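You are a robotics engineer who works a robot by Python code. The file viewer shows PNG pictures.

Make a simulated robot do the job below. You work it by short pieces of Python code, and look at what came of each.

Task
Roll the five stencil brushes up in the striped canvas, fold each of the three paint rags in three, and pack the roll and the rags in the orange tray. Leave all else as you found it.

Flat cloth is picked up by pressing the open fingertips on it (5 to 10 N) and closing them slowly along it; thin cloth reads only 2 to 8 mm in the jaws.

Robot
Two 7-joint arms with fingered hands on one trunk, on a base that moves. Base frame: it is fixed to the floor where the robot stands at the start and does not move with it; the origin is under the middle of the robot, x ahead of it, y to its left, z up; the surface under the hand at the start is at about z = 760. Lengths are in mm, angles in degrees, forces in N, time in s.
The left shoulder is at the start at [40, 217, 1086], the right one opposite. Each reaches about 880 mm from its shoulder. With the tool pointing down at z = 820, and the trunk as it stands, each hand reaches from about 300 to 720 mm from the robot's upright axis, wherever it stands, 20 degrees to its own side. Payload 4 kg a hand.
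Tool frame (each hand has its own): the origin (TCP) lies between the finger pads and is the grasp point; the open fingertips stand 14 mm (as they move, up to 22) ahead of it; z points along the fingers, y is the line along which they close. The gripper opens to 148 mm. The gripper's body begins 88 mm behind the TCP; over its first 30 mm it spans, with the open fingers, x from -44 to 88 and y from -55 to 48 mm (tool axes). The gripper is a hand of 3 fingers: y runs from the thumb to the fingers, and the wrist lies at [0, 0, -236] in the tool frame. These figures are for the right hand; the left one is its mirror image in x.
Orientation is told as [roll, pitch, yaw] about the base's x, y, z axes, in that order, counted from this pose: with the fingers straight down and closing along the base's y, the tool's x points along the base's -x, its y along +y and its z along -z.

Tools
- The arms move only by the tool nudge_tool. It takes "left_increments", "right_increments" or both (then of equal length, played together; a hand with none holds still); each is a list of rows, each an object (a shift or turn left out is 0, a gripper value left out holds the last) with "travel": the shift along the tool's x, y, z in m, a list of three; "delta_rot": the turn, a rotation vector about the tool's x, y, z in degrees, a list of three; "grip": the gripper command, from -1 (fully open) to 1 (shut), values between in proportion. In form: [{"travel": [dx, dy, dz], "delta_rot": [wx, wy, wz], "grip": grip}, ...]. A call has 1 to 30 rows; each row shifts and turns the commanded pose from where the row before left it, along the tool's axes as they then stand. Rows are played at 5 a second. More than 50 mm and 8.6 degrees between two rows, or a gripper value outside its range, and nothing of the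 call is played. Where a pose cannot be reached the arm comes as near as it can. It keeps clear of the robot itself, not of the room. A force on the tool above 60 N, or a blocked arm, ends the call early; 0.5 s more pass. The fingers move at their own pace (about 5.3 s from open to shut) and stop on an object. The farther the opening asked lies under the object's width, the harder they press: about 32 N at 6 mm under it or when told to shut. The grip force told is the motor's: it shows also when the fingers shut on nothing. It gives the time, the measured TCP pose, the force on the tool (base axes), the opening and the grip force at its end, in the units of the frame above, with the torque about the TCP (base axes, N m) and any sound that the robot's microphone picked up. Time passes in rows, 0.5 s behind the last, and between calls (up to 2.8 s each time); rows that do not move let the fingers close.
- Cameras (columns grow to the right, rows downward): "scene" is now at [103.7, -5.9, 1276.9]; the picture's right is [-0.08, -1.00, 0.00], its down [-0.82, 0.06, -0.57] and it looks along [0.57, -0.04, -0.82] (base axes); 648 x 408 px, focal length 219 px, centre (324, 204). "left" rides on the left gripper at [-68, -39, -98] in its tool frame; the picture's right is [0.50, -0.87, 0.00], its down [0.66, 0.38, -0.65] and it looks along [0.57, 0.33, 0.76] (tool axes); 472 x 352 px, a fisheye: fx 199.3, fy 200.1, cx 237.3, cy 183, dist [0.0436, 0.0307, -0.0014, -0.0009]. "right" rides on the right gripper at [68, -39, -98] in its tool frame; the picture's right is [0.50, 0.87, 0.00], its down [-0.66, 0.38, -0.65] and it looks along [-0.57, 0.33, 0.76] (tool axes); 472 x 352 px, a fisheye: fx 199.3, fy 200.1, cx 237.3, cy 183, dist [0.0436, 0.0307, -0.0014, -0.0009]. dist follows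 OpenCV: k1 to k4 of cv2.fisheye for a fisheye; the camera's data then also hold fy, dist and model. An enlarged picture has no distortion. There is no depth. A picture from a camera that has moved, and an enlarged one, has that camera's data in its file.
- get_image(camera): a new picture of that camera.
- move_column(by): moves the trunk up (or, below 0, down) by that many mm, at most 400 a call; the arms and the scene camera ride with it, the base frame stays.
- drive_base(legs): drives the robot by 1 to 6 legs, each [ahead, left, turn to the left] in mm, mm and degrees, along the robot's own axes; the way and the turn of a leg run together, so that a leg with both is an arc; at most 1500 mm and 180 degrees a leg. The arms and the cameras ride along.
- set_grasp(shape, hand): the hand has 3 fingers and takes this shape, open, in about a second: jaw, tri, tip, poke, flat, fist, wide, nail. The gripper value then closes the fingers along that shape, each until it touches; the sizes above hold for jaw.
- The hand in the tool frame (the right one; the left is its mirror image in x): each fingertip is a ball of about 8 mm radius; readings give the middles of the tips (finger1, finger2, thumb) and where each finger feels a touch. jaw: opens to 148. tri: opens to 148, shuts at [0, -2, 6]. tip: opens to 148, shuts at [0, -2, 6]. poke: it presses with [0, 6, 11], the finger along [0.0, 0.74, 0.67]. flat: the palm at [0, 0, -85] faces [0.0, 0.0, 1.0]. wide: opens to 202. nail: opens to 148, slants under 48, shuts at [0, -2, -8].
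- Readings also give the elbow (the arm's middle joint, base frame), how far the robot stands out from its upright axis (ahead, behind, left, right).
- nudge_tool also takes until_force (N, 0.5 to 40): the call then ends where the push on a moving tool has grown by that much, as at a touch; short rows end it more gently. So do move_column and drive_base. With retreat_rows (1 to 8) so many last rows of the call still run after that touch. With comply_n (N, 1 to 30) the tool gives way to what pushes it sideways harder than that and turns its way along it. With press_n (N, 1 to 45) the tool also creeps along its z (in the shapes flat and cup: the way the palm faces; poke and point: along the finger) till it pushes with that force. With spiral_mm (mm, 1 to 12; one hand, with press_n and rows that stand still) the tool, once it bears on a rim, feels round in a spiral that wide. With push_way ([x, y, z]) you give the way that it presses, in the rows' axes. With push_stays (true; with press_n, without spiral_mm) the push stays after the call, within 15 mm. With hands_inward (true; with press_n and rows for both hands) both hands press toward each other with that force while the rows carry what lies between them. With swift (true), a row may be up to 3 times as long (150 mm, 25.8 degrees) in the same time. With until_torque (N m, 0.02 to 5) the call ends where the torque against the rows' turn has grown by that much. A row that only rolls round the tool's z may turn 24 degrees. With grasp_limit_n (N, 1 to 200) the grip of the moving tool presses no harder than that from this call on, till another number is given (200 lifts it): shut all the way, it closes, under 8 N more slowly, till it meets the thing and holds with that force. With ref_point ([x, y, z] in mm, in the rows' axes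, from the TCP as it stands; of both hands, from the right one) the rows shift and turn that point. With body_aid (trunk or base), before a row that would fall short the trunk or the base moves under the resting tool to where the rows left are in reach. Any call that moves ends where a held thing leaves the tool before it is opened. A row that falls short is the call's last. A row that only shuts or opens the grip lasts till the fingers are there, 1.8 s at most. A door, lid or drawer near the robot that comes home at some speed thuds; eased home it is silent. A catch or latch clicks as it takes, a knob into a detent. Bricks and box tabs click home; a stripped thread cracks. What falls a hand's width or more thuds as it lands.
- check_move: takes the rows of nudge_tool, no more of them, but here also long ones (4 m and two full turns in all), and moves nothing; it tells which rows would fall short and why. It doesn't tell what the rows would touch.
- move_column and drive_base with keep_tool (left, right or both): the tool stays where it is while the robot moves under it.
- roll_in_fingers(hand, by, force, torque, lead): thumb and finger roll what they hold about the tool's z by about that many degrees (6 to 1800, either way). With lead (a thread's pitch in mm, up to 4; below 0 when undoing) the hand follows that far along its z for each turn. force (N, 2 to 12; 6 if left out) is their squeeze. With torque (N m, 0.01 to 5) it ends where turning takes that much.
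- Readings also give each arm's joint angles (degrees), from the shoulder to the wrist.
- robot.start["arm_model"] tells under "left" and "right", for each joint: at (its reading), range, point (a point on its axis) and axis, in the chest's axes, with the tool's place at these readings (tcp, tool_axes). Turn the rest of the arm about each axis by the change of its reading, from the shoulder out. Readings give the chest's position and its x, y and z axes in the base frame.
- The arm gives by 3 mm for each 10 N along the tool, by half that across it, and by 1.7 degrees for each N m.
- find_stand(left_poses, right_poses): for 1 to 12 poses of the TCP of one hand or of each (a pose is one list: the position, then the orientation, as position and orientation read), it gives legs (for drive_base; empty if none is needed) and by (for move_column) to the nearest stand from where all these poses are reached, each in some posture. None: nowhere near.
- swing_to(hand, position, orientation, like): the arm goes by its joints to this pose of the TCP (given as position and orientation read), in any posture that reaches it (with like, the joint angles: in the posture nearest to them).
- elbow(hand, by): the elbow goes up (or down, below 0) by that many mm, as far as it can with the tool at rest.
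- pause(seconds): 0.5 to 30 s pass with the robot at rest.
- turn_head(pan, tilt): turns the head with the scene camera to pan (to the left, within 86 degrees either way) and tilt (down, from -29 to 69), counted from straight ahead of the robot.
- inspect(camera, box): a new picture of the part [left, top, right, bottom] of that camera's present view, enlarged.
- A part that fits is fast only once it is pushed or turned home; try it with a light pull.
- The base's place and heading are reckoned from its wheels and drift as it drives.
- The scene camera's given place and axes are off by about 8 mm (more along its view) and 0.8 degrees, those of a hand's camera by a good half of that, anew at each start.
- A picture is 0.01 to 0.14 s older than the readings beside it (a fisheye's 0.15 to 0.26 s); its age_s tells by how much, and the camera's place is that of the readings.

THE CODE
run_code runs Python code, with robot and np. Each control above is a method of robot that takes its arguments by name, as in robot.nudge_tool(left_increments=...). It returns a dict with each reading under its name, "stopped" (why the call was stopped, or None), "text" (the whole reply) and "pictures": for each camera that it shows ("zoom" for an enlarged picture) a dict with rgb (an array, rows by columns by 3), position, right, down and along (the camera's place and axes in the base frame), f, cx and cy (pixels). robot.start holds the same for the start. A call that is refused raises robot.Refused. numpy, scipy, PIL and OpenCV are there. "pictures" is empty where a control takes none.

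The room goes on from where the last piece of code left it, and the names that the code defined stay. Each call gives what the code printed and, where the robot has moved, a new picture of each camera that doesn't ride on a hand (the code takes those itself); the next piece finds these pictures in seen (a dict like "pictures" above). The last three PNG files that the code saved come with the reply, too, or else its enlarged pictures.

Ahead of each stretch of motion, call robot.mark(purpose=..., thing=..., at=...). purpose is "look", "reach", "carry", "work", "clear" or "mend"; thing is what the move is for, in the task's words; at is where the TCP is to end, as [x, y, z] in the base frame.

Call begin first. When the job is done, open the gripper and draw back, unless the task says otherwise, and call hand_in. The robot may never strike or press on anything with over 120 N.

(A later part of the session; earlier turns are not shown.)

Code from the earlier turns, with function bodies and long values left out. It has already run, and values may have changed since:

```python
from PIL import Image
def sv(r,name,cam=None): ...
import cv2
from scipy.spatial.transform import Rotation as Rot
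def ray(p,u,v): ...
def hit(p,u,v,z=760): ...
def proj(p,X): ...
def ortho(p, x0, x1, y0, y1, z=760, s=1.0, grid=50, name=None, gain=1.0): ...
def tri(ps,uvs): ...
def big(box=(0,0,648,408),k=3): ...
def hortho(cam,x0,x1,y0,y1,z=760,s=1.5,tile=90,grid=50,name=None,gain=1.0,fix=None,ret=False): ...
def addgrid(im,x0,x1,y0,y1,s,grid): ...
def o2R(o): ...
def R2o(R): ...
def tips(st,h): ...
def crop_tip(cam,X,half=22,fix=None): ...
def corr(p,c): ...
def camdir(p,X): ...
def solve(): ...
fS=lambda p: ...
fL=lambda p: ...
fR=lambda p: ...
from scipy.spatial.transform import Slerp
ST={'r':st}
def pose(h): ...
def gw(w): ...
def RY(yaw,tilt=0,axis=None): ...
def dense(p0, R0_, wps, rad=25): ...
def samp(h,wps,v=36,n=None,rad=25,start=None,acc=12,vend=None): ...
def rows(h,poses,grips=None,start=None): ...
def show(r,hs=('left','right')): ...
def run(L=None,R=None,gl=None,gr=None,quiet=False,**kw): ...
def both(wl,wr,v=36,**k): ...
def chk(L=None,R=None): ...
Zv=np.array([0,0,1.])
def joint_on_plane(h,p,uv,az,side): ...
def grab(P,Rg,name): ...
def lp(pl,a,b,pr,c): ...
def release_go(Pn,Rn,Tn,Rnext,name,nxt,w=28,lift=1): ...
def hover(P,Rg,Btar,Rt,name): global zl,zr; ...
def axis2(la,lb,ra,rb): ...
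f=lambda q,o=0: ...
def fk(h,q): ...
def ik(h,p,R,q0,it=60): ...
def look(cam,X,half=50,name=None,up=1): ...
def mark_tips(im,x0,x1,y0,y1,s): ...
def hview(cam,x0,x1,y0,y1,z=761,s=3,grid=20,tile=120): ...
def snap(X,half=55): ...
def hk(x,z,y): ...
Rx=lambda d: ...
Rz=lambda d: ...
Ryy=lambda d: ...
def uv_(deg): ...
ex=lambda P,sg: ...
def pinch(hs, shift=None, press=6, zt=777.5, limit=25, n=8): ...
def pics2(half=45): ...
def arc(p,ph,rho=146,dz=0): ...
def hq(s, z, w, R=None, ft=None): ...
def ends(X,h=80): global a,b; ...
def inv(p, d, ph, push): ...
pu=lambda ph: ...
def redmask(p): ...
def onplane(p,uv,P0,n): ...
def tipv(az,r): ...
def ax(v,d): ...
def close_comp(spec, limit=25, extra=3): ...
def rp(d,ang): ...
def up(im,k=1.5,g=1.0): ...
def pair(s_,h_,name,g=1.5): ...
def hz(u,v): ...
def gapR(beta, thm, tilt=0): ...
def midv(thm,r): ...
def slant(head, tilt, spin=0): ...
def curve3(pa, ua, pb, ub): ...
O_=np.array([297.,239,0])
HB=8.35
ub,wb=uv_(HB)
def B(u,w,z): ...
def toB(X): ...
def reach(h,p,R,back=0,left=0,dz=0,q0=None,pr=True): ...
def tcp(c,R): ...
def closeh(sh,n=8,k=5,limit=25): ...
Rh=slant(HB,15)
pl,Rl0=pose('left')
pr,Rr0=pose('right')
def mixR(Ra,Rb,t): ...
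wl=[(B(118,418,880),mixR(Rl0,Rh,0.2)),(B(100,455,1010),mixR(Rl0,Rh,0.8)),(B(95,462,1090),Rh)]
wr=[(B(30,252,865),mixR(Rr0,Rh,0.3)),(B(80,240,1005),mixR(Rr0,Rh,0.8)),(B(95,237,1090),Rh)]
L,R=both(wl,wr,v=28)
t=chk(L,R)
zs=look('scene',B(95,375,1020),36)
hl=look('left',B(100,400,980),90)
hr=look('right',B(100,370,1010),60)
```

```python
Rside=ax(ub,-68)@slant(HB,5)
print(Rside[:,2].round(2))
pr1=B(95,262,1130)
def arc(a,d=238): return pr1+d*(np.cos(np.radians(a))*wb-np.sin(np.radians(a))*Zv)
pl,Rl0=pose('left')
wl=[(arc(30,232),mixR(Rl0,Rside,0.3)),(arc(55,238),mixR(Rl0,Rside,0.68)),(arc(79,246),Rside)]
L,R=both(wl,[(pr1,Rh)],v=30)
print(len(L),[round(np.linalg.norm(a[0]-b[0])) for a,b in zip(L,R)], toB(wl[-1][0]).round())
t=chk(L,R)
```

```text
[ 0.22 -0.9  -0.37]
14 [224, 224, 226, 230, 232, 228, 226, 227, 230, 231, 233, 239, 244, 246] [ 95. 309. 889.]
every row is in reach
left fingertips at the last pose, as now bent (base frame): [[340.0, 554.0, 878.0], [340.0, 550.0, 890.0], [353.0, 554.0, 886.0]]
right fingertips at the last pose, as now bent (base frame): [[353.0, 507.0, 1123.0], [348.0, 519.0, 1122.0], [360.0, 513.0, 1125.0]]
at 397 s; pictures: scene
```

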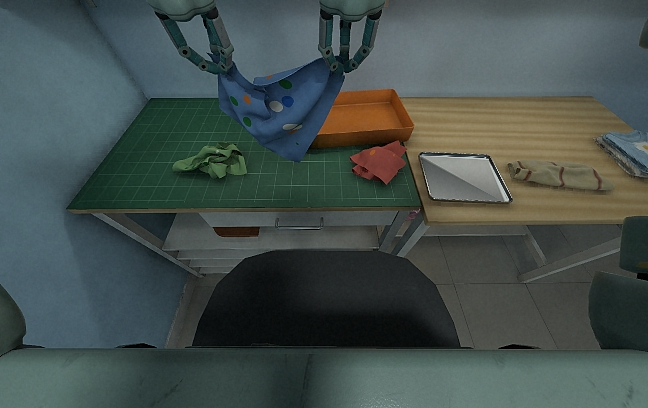

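```python
robot.mark(purpose='mend',thing='blue paint rag',at=[float(x) for x in wl[-1][0]])
r=run(L,R)
r=robot.nudge_tool(left_increments=[{'grip':gw(34)},{},{},{},{},{},{},{}]); ST['r']=r; show(r)
snap(B(95,290,930),85)
```

```text
left [345.4, 559.2, 888.7] [-4.7, 68.1, 98.7] F [-0.8, 0.1, -1.9] w 0.0 gf 24.3 tips [[-8.5, 6.1, 6.5], [4.2, 7.4, 6.2], [-0.8, -6.4, 6.7]]
right [353.3, 512.1, 1129.4] [-14.7, 0.1, 98.2] F [-0.6, -0.8, -2.2] w 0.0 gf 25.1 tips [[5.0, 2.6, 6.9], [-8.3, 5.5, 7.0], [-0.8, -4.7, 7.4]]
 t 400.4 stopped None {"left joints allow a turn about the tool's z of": [190.0, -230.0], "right joints allow a turn about the tool's z of": [170.0, -200.0]}
left [345.5, 559.0, 888.1] [-4.6, 67.9, 98.8] F [-0.8, -0.5, -3.1] w 32.2 gf 0.0 tips [[-21.1, 13.2, 6.3], [21.1, 12.8, 6.5], [-0.2, -25.5, 5.2]]
right [353.3, 512.1, 1129.9] [-14.7, 0.0, 98.2] F [-0.1, -1.7, 0.4] w 0.0 gf 24.5 tips [[5.0, 2.6, 6.9], [-8.3, 5.5, 7.0], [-0.8, -4.7, 7.4]]
 t 403.1 stopped None {'left_mean force': [-0.56, -0.37, -3.01], 'right_mean force': [-0.22, -1.59, -0.36], "left joints allow a turn about the tool's z of": [190.0, -230.0]}
at 405 s; pictures: scene, a.png, b.png
```

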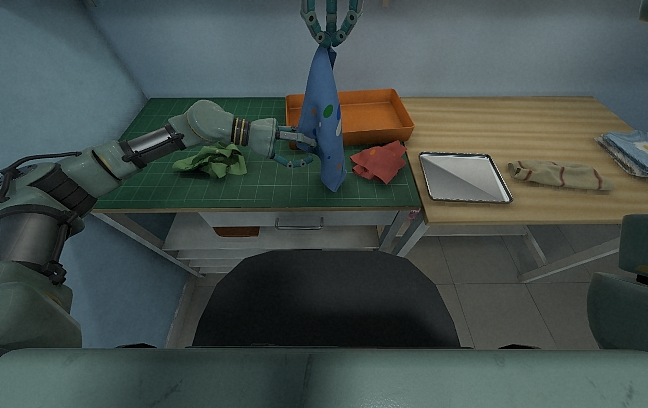

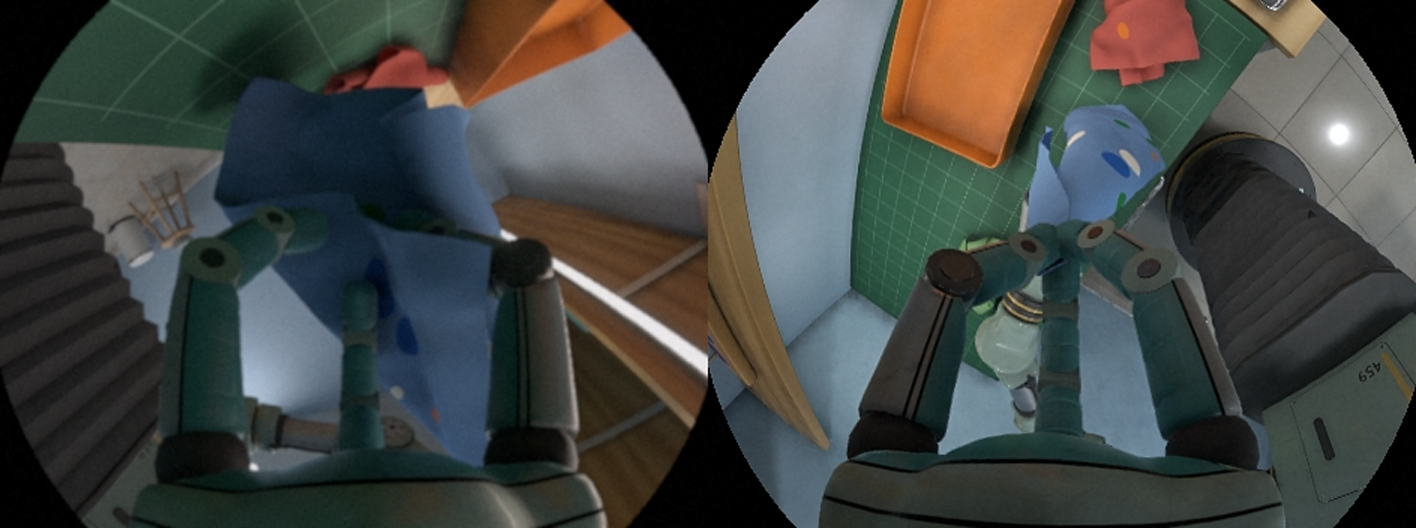

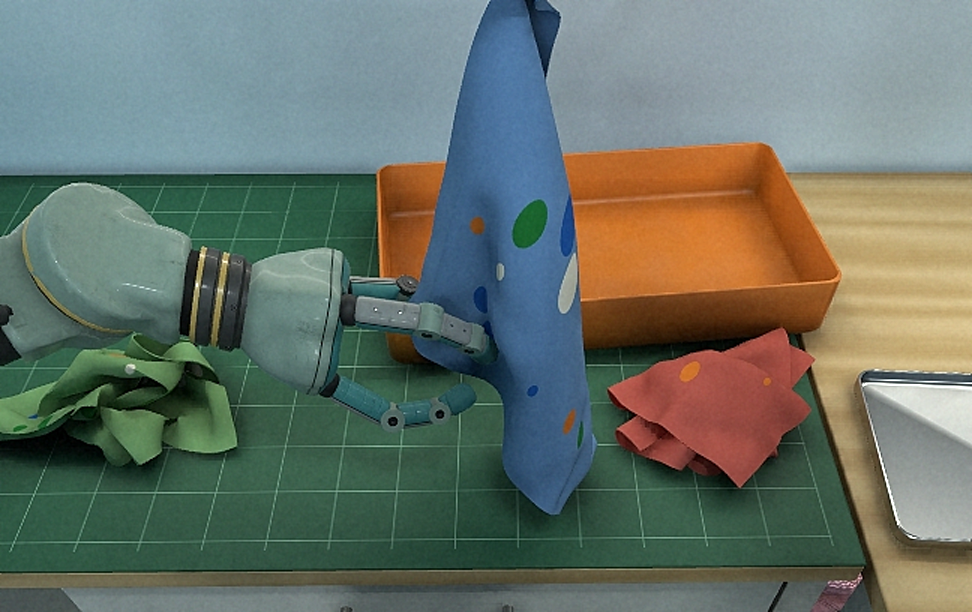

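```python
zs=look('scene',B(95,310,890),26); Image.fromarray(up(zs['rgb'],2,1.8)).save('a.png')
b=robot.get_image(camera='left')['pictures']['left']
hl=fL(robot.inspect(camera='left',box=[120,30,400,310])['pictures']['zoom']); Image.fromarray(up(hl['rgb'],2,1.8)).save('b.png')
hr=look('right',B(100,300,900),50); Image.fromarray(up(hr['rgb'],1.8,1.2)).save('c.png')
print(np.array([toB(x) for x in tips(ST['r'],'left')]).round(), toB(b['position']).round())
```

```text
[[ 82. 311. 866.]
 [ 82. 295. 905.]
 [120. 307. 887.]] [125. 429. 863.]
at 405 s; pictures: a.png, b.png, c.png
```

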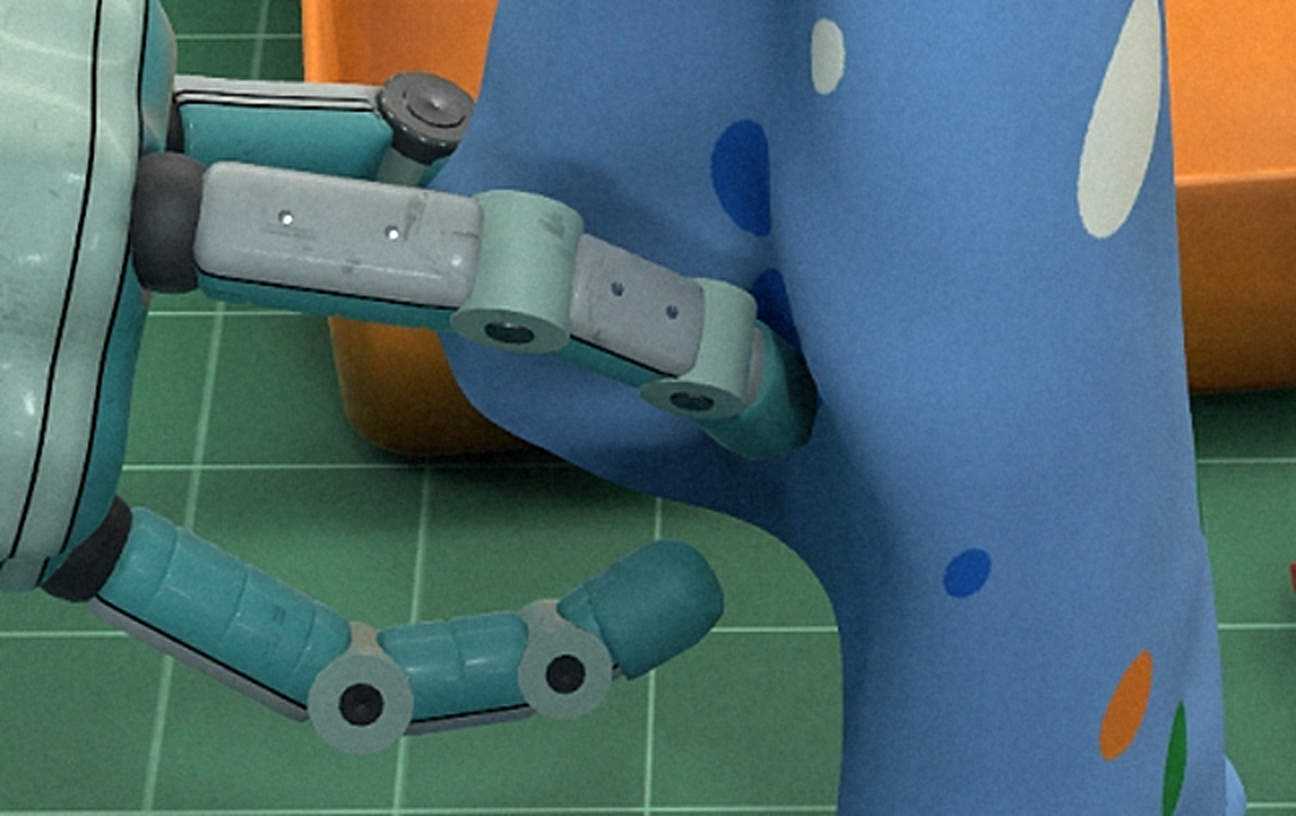

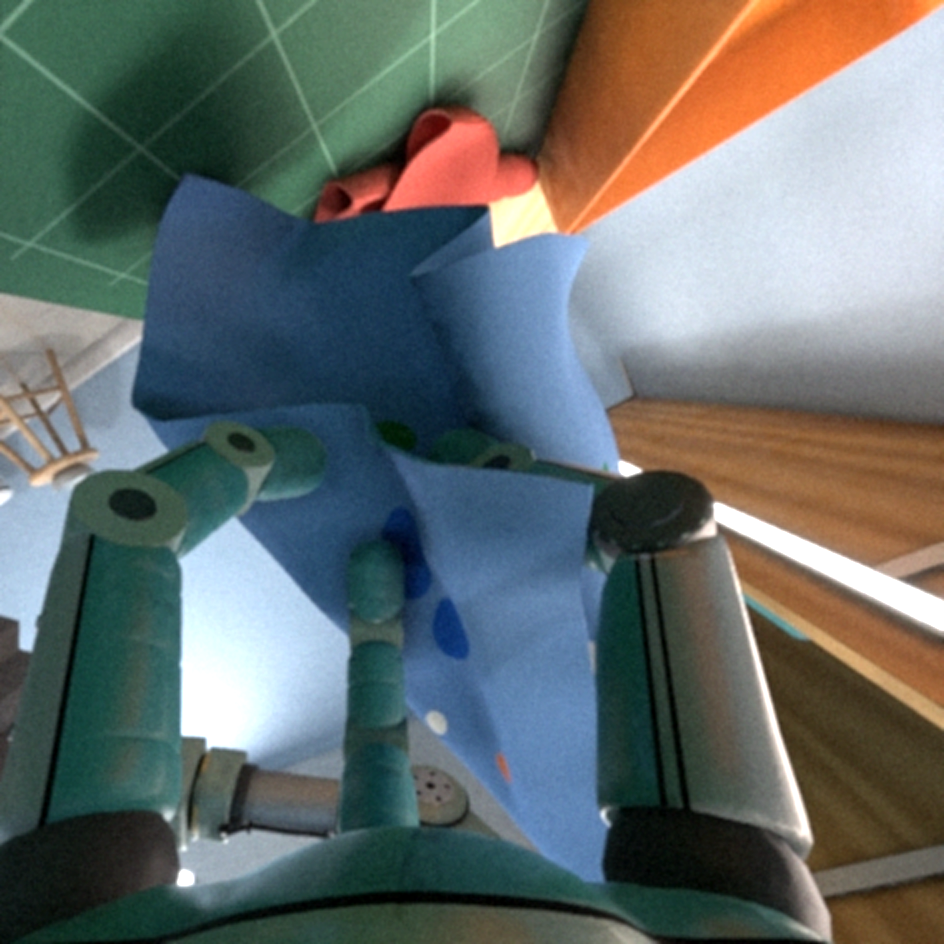

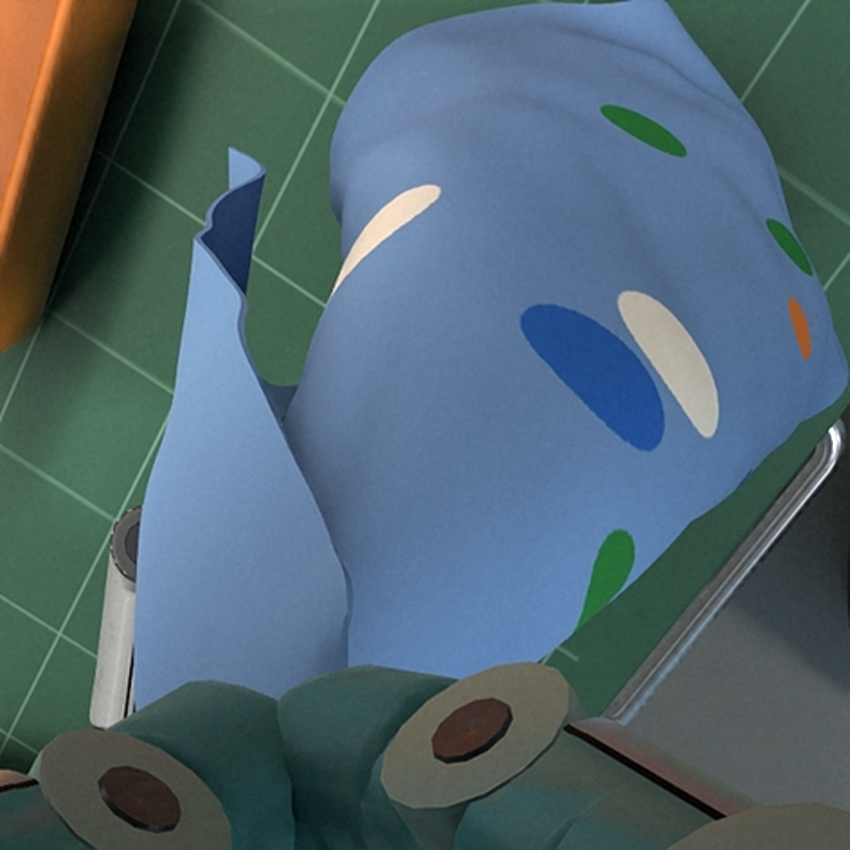

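```python
eb=np.array([(590,487),(540,476),(490,470),(440,463),(410,455),(388,447),(368,407)])/2
ea=np.array([(442,340),(455,380),(480,412),(540,445),(620,483),(700,507),(780,540)])/2
E6=curve3(zs,[tuple(x) for x in ea],hl,eb)
print(np.array([toB(x) for x in E6]).round())
o=np.array(hl['position']); d=ray(hl,590/2,487/2)
for t_ in (60,70,80,90,100): print(t_,toB(o+t_*d).round(),(proj(zs,o+t_*d)[0]*2).round())
eb=np.array([(590,487),(585,560),(590,650),(598,750),(600,860)])/2
E7=curve3(zs,[(445/2,185/2),(470/2,125/2),(490/2,40/2)],hl,eb); print(np.array([toB(x) for x in E7]).round())
```

```text
[221. 170.] [369.3 601.6 880.4] 0.2 [239. 234.]
[228. 190.] [364.  598.6 876.6] 0.1 [219. 231.]
[240. 206.] [360.3 593.9 873.4] 0.1 [204. 227.]
[270. 222.] [357.7 583.4 869.7] 0.1 [192. 220.]
[310. 242.] [358.2 570.1 862.4] 0.1 [184. 204.]
[350. 254.] [357.5 556.1 861.1] 6.4 [184. 204.]
[390. 270.] [356.2 541.9 859.5] 16.2 [184. 204.]
[[124. 348. 880.]
 [118. 346. 877.]
 [114. 342. 873.]
 [110. 332. 870.]
 [109. 319. 862.]
 [106. 305. 861.]
 [103. 291. 860.]]
60 [134. 374. 883.] [293. 290.]
70 [136. 365. 886.] [345. 266.]
80 [138. 356. 890.] [398. 242.]
90 [140. 346. 893.] [451. 218.]
100 [142. 337. 896.] [504. 194.]
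[222.  92.] [380.7 601.  903.2] 0.1 [293. 273.]
[235.  62.] [378.4 594.8 917.4] 0.1 [294. 300.]
[245.  20.] [374.6 588.8 936.6] 0.1 [296. 333.]
[[135. 346. 903.]
 [132. 340. 917.]
 [128. 335. 937.]]
at 405 s; pictures: none, as the robot has not moved
```

```python
pl,Rl0=pose('left')
Rs2=ax(Zv,-8)@Rl0
tg=tcp(B(119,342,895),Rs2)
L=samp('left',[(tg,Rs2)],v=12,acc=5)
r=run(L=L)
zs=look('scene',B(115,335,890),26); Image.fromarray(up(zs['rgb'],1.5,1.8)).save('a.png')
hl=look('left',pose('left')[0],75); Image.fromarray(up(hl['rgb'],1.6,1.6)).save('b.png')
print(np.array([toB(x) for x in tips(r,'left')]).round())
```

```text
left [364.2, 600.2, 897.7] [-3.8, 67.7, 91.3] F [0.0, -0.5, -2.5] w 32.2 gf 0.1 tips [[-21.1, 13.2, 6.3], [21.1, 12.8, 6.5], [-0.2, -25.5, 5.2]]
 t 406.7 stopped None {"left joints allow a turn about the tool's z of": [170.0, -220.0]}
[[106. 351. 875.]
 [105. 334. 914.]
 [144. 341. 896.]]
at 408 s; pictures: scene, a.png, b.png
```

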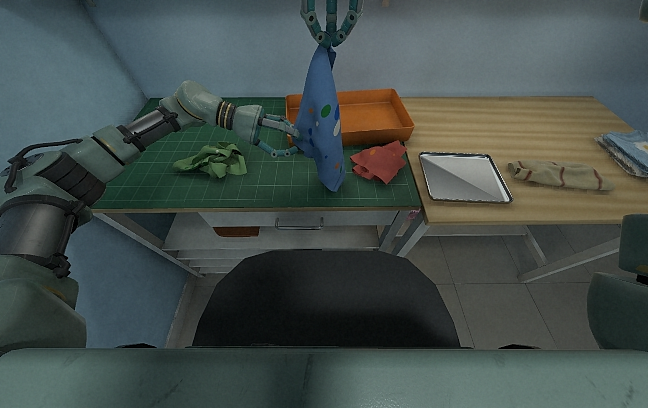

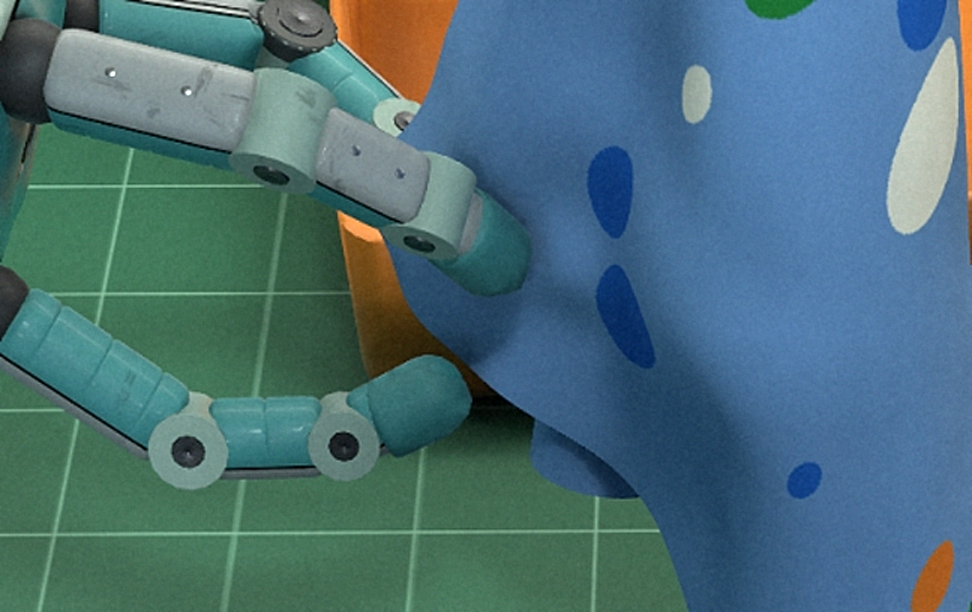

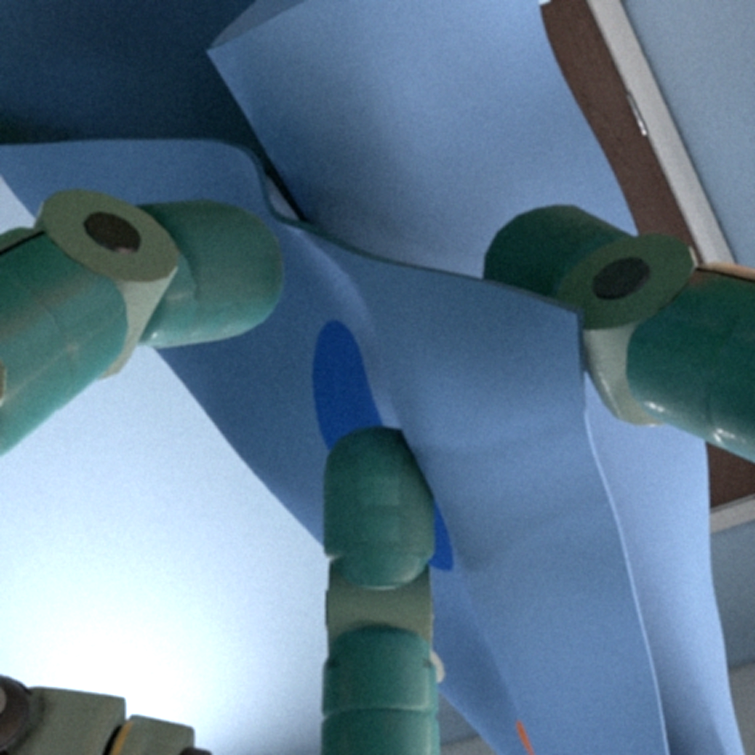

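```python
eb=np.array([(580,313),(540,298),(480,280),(420,268),(360,253),(310,230),(275,218),(258,160),(225,141)])/1.6
ea=np.array([(386,240),(398,280),(418,322),(460,358),(500,395),(535,418)])/1.5
E6=curve3(zs,[tuple(x) for x in ea],hl,eb)
eb=np.array([(580,313),(583,400),(600,480),(630,560),(650,660),(665,750)])/1.6
E7=curve3(zs,[(400/1.5,138/1.5),(425/1.5,100/1.5),(443/1.5,50/1.5)],hl,eb)
pl,Rl0=pose('left')
print('tool frame e2',((E6-pl)@Rl0).round()); print('tool frame e1',((E7-pl)@Rl0).round())
o=np.array(hl['position']); d=ray(hl,580/1.6,313/1.6)
for t_ in (80,90,100,110): print(t_,((o+t_*d-pl)@Rl0).round(),(proj(zs,o+t_*d)[0]*1.5).round())
```

```text
[257. 160.] [383.3 615.6 888.1] 0.2 [292. 173.]
[265. 187.] [376.2 611.8 883. ] 0.3 [247. 164.]
[279. 215.] [369.5 606.4 877.2] 0.0 [206. 149.]
[307. 239.] [363.5 595.9 873.2] 0.1 [180. 139.]
[333. 263.] [361.7 587.1 864.9] 0.1 [163. 106.]
[357. 279.] [359.1 578.7 861.4] 0.1 [154.  96.]
[267.  92.] [387.6 610.2 912.7] 0.1 [368. 267.]
[283.  67.] [385.3 602.7 924.8] 0.1 [378. 307.]
[295.  33.] [383.7 596.9 938.7] 0.1 [393. 349.]
tool frame e2 [[-15. -20.  -9.]
 [-18. -13.  -4.]
 [-21.  -5.   2.]
 [-21.   2.  13.]
 [-25.   4.  24.]
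 [-25.   8.  33.]]
tool frame e1 [[ 10. -25. -13.]
 [ 24. -22. -11.]
 [ 39. -20. -11.]]
80 [-22. -32. -34.] [277. 192.]
90 [-16. -31. -26.] [317. 187.]
100 [-10. -30. -18.] [358. 182.]
110 [ -4. -30. -10.] [399. 177.]
at 408 s; pictures: none, as the robot has not moved
```

```python
r=closeh({'left':Rl0@np.array([-3,-8,-7.])},n=9,k=6)
zs=look('scene',B(115,335,890),26); Image.fromarray(up(zs['rgb'],1.5,1.8)).save('a.png')
hl=look('left',pose('left')[0],75); Image.fromarray(up(hl['rgb'],1.6,1.6)).save('b.png')
print(np.linalg.norm(pose('left')[0]-pose('right')[0]))
```

```text
left [371.4, 608.4, 897.1] [-3.8, 67.8, 91.3] F [-0.4, -0.6, -3.1] w 0.0 gf 25.6 tips [[-7.1, 4.8, 6.0], [7.1, 5.5, 7.4], [0.0, -6.7, 7.8]]
 t 410.4 stopped None {'left_mean force': [-0.41, -0.42, -2.93], 'right_mean force': [-0.06, -1.67, -0.19], "left joints allow a turn about the tool's z of": [160.0, -220.0]}
252.4887918304493
at 411 s; pictures: scene, a.png, b.png
```

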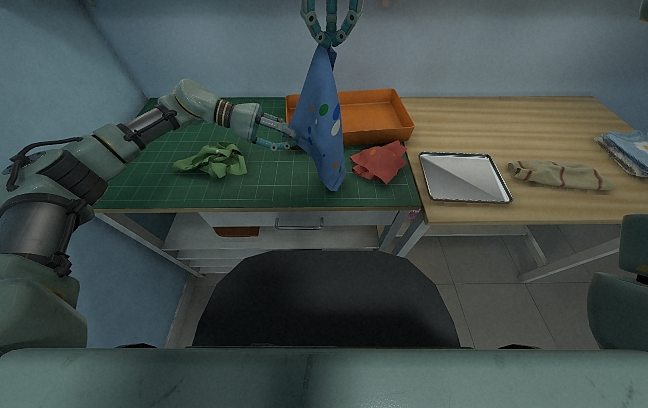

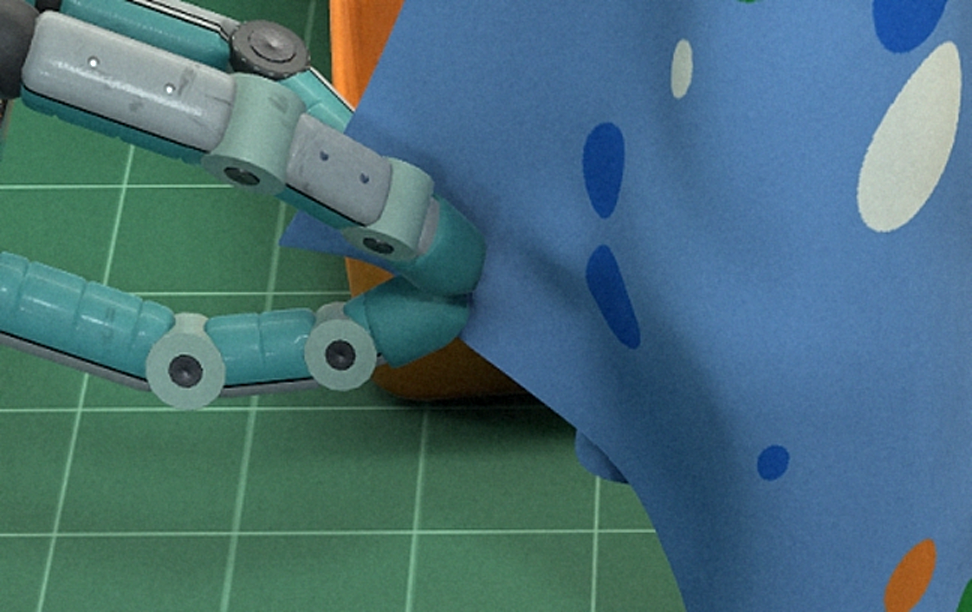

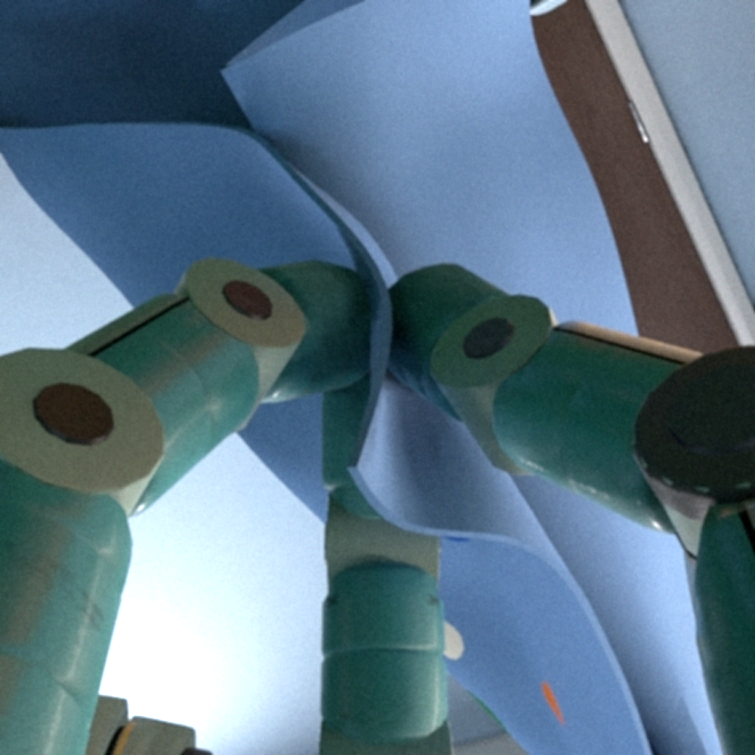

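```python
pl,Rl0=pose('left'); pr,Rr0=pose('right')
def arcpair(pa0,pa1,pb0,pb1,Rb0,Rb1,Ra0,Ra1,n=16):
    # holder a moves straight, hand b swings round it at constant distance; smooth start and end
    d0=pb0-pa0; d1=pb1-pa1; l0=np.linalg.norm(d0); l1=np.linalg.norm(d1)
    axv=np.cross(d0,d1); ang=np.degrees(np.arctan2(np.linalg.norm(axv),d0@d1))
    k=np.arange(n)+0.5; w=np.minimum(1,np.minimum(k/3,(n-k)/4)); s=np.cumsum(w)/w.sum()
    A_=[];B_=[]
    for t in s:
        t=min(t,1); pa=pa0+(pa1-pa0)*t
        l=l0+(l1-l0)*t-8*np.sin(np.pi*t)
        A_.append((pa,mixR(Ra0,Ra1,t))); B_.append((pa+ax(axv,ang*t)@d0/l0*l,mixR(Rb0,Rb1,t)))
    return A_,B_
R,L=arcpair(pr,B(120,222,1090),pl,B(120,470,1090),Rl0,Rh,Rr0,Rh,n=16)
t=chk(L,R)
if 'every row' in t:
    robot.mark(purpose='work',thing='blue paint rag',at=[float(x) for x in L[-1][0]])
    r=run(L,R)
    snap(B(120,350,950),75)
```

```text
every row is in reach
left fingertips at the last pose, as now bent (base frame): [[342.0, 728.0, 1082.0], [344.0, 714.0, 1082.0], [355.0, 723.0, 1085.0]]
right fingertips at the last pose, as now bent (base frame): [[383.0, 471.0, 1083.0], [378.0, 483.0, 1082.0], [390.0, 477.0, 1085.0]]
left [346.6, 721.8, 1090.1] [-15.3, 0.2, 98.3] F [-0.1, -0.1, -1.8] w 0.0 gf 25.5 tips [[-6.2, 4.8, 8.0], [5.0, 5.0, 5.7], [0.0, -6.7, 7.8]]
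right [383.6, 475.9, 1091.0] [-15.1, 0.0, 98.2] F [0.1, -1.3, -0.5] w 0.0 gf 25.0 tips [[6.3, 2.8, 6.4], [-8.3, 5.5, 7.0], [-0.8, -4.7, 7.4]]
 t 414.3 stopped None {"left joints allow a turn about the tool's z of": [190.0, -160.0], "right joints allow a turn about the tool's z of": [170.0, -200.0]}
at 417 s; pictures: scene, a.png, b.png
```

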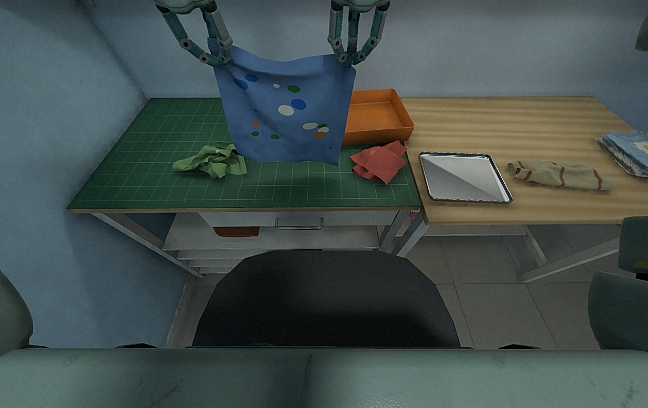

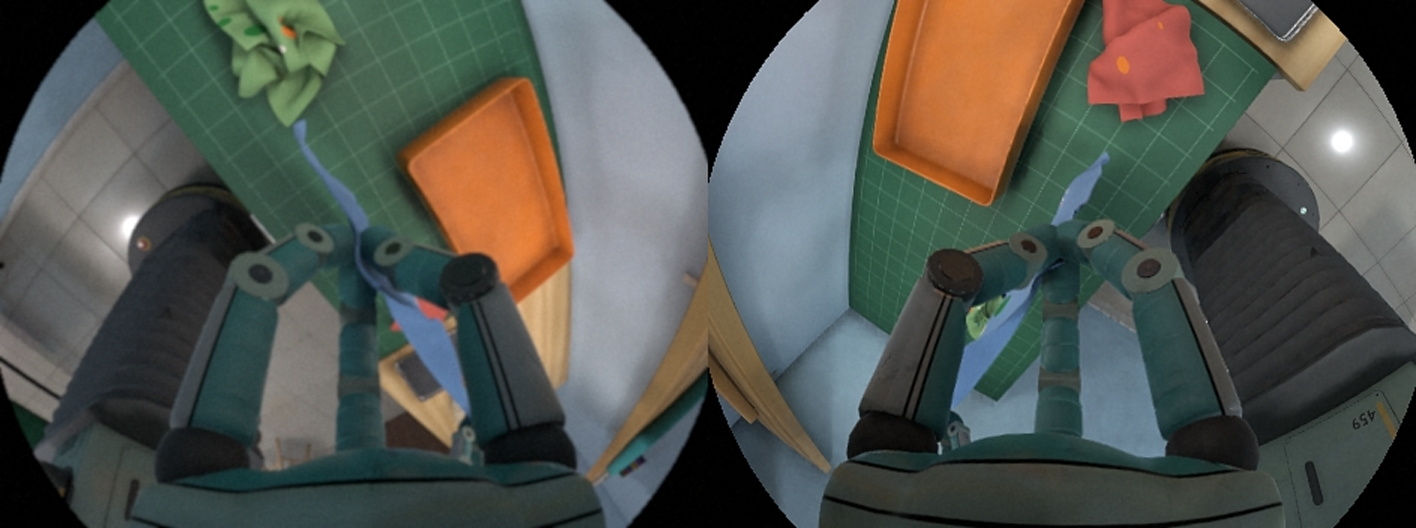

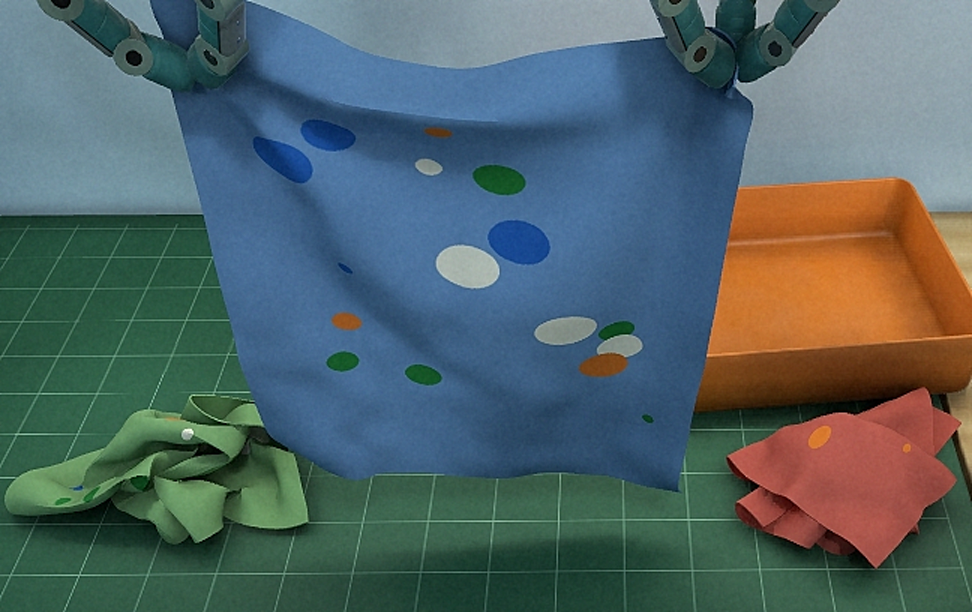

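```python
zs=look('scene',B(120,350,940),62); Image.fromarray(up(zs['rgb'],2,1.7)).save('a.png')
hl=look('left',B(120,470,900),50); hr=look('right',B(120,215,880),50)
Image.fromarray(np.hstack([up(hl['rgb'],1.4,1.2),up(hr['rgb'],1.4,1.2)])).save('b.png')
def vplane(p,u0,w0,w1,z0,z1,s=2,grid=20,gain=1.6):
    H=int((z1-z0)*s);W=int((w1-w0)*s); vv,uu=np.mgrid[0:H,0:W]
    X=O_+u0*ub+(w1-uu/s)[...,None]*wb+(z1-vv/s)[...,None]*Zv
    uv=proj(p,X.reshape(-1,3)).reshape(H,W,2).astype(np.float32)
    im=np.clip(cv2.remap(p['rgb'],uv[...,0],uv[...,1],cv2.INTER_CUBIC)*float(gain),0,255).astype(np.uint8); ov=im.copy()
    zz=range(int(np.ceil(z0/grid))*grid,int(z1)+1,grid); ww=range(int(np.ceil(w0/grid))*grid,int(w1)+1,grid)
    for z in zz: v=int((z1-z)*s); cv2.line(ov,(0,v),(W,v),(255,255,255),1)
    for w in ww: u=int((w1-w)*s); cv2.line(ov,(u,0),(u,H),(255,255,255),1)
    im=cv2.addWeighted(ov,0.22,im,0.78,0)
    for z in zz: cv2.putText(im,str(z),(2,int((z1-z)*s)-2),0,0.4,(255,255,0),1)
    for w in ww: cv2.putText(im,str(w),(int((w1-w)*s)+2,12),0,0.4,(255,255,0),1)
    return im
z2_=look('scene',B(120,350,970),72)
Image.fromarray(vplane(z2_,121,170,530,780,1140,2.2)).save('c.png')
```

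```text
at 426 s; pictures: a.png, b.png, c.png
```

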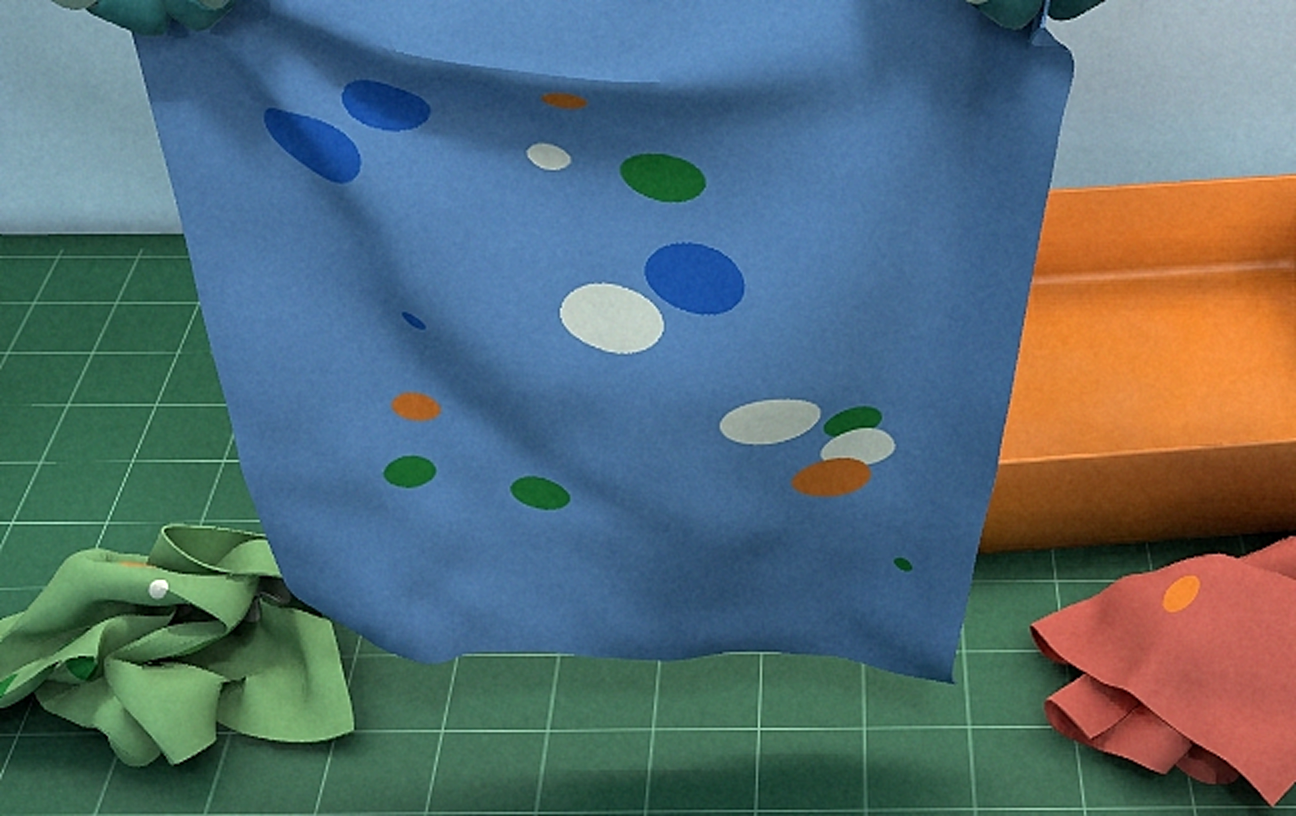

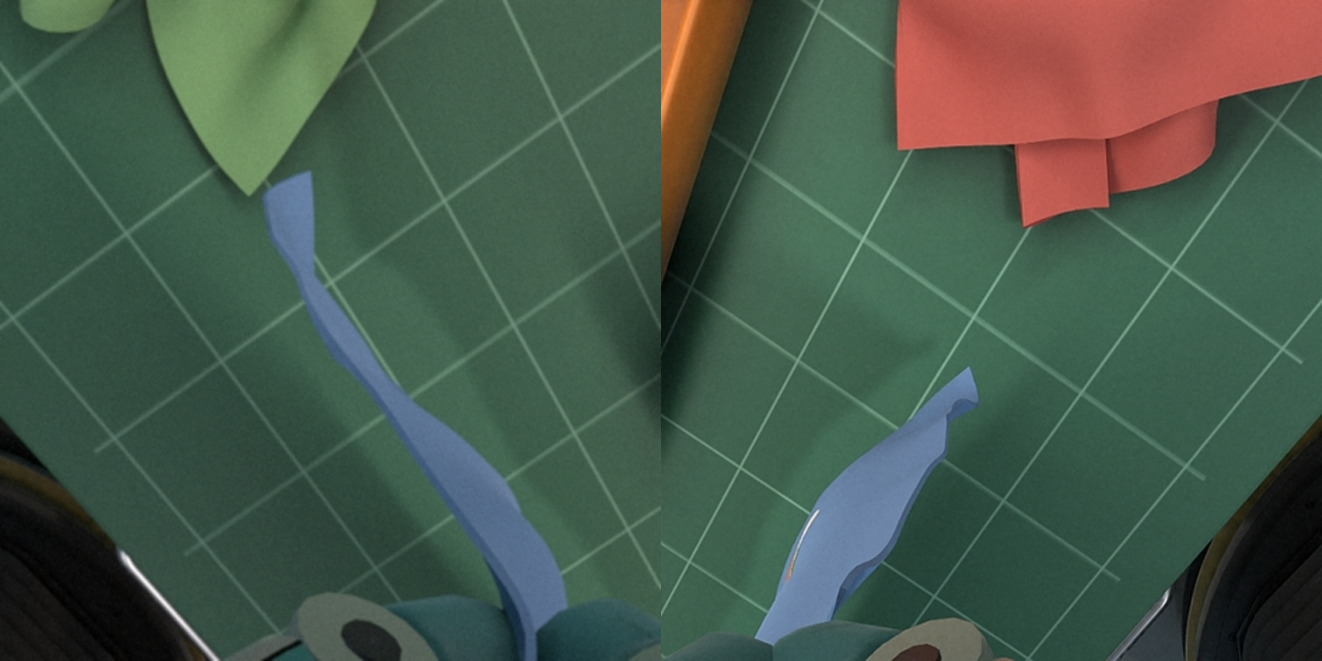

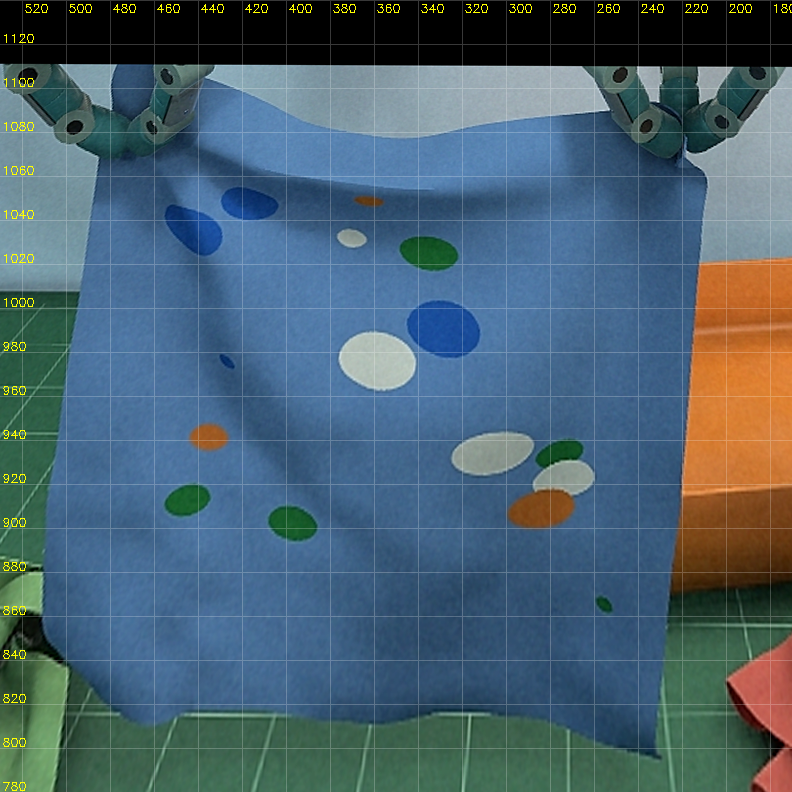

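```python
BR,e=tri([zs,hr],[(953/2,683/2),((969-661)/1.4,367/1.4)]); print('BR',toB(BR).round(1),e)
F1,e=tri([zs,hl],[(292/2,595/2),(265/1.4,195/1.4)]); print('left fold pt',toB(F1).round(1),e)
o=np.array(hl['position']); d=ray(hl,311/1.4,171/1.4)
for z in (850,840,830,820,810): X=o+d*(z-o[2])/d[2]; print(z,toB(X).round(),(proj(zs,X)[0]*2).round())
print([toB(tips(ST['r'],h).mean(0)).round(1) for h in ('left','right')])
a=look('left',pose('left')[0],55); b=look('right',pose('right')[0],55)
Image.fromarray(np.hstack([up(a['rgb'],1.3,1.4),up(b['rgb'],1.3,1.4)])).save('a.png')
```

```text
BR [119.4 230.  796.3] [array([1.4, 0.5]), array([-2.1,  1.9])]
left fold pt [125.  511.2 847. ] [array([ 1. , -0.4]), array([-2.1, -1.1])]
850 [140. 509. 850.] [304. 565.]
840 [140. 508. 840.] [314. 582.]
830 [140. 507. 830.] [323. 599.]
820 [140. 506. 820.] [333. 616.]
810 [141. 505. 810.] [342. 632.]
[array([ 120.1,  470.9, 1082.9]), array([ 120.7,  222.7, 1084. ])]
at 427 s; pictures: a.png
```

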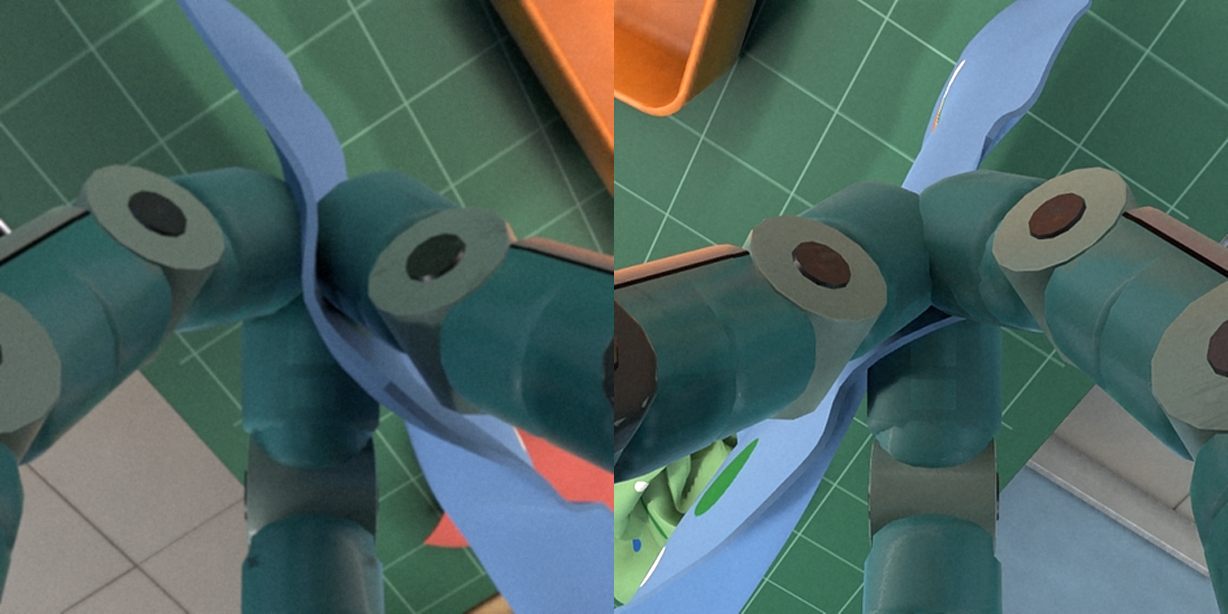

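```python
ZP={}
def zposes(lst,P=ZP):
    # lst: (u,d,tilt)
    wl=[(B(u,P['wl'],767+P['hl']-d),slant(HB,t)) for u,d,t in lst]
    wr=[(B(u,P['wr'],767+P['hr']-d),slant(HB,t)) for u,d,t in lst]
    return wl,wr
ZP.update(wl=465,wr=214,hl=264,hr=288)
wl,wr=zposes([(120,-14,15),(110,-2,15),(90,10,15),(4,98,15)])
L,R=both(wl,wr,v=13,acc=4,rad=10)
print(len(L)); t=chk(L,R)
def sides(u0,u1,name='a.png',s=2.6,z=762):
    out=[]
    for h,w in (('left',ZP['wl']+15),('right',ZP['wr']-10)):
        p=look(h,B((u0+u1)/2,w,775),62); out.append(p)
    Image.fromarray(np.hstack([up(p['rgb'],1.4,1.2) for p in out])).save(name); return out
if 'every row' in t:
    robot.mark(purpose='work',thing='blue paint rag',at=[float(x) for x in L[-1][0]])
    r=run(L,R)
    hl,hr=sides(10,115)
    zs=look('scene',B(30,345,850),62); Image.fromarray(up(zs['rgb'],1.5,1.7)).save('b.png')
```

```text
20
every row is in reach
left fingertips at the last pose, as now bent (base frame): [[230.0, 706.0, 924.0], [231.0, 693.0, 926.0], [242.0, 701.0, 928.0]]
right fingertips at the last pose, as now bent (base frame): [[269.0, 445.0, 950.0], [264.0, 458.0, 949.0], [276.0, 452.0, 952.0]]
left [233.0, 699.4, 933.0] [-14.8, 0.1, 98.3] F [0.4, 0.2, -1.4] w 0.0 gf 25.1 tips [[-6.2, 4.8, 8.0], [5.0, 5.0, 5.7], [0.0, -6.7, 7.8]]
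right [269.6, 450.7, 957.6] [-14.7, 0.1, 98.2] F [0.1, -1.6, 0.1] w 0.0 gf 25.6 tips [[6.3, 2.8, 6.4], [-8.3, 5.5, 7.0], [-0.8, -4.7, 7.4]]
 t 432.0 stopped None {"left joints allow a turn about the tool's z of": [230.0, -150.0], "right joints allow a turn about the tool's z of": [140.0, -240.0]}
at 432 s; pictures: scene, a.png, b.png
```

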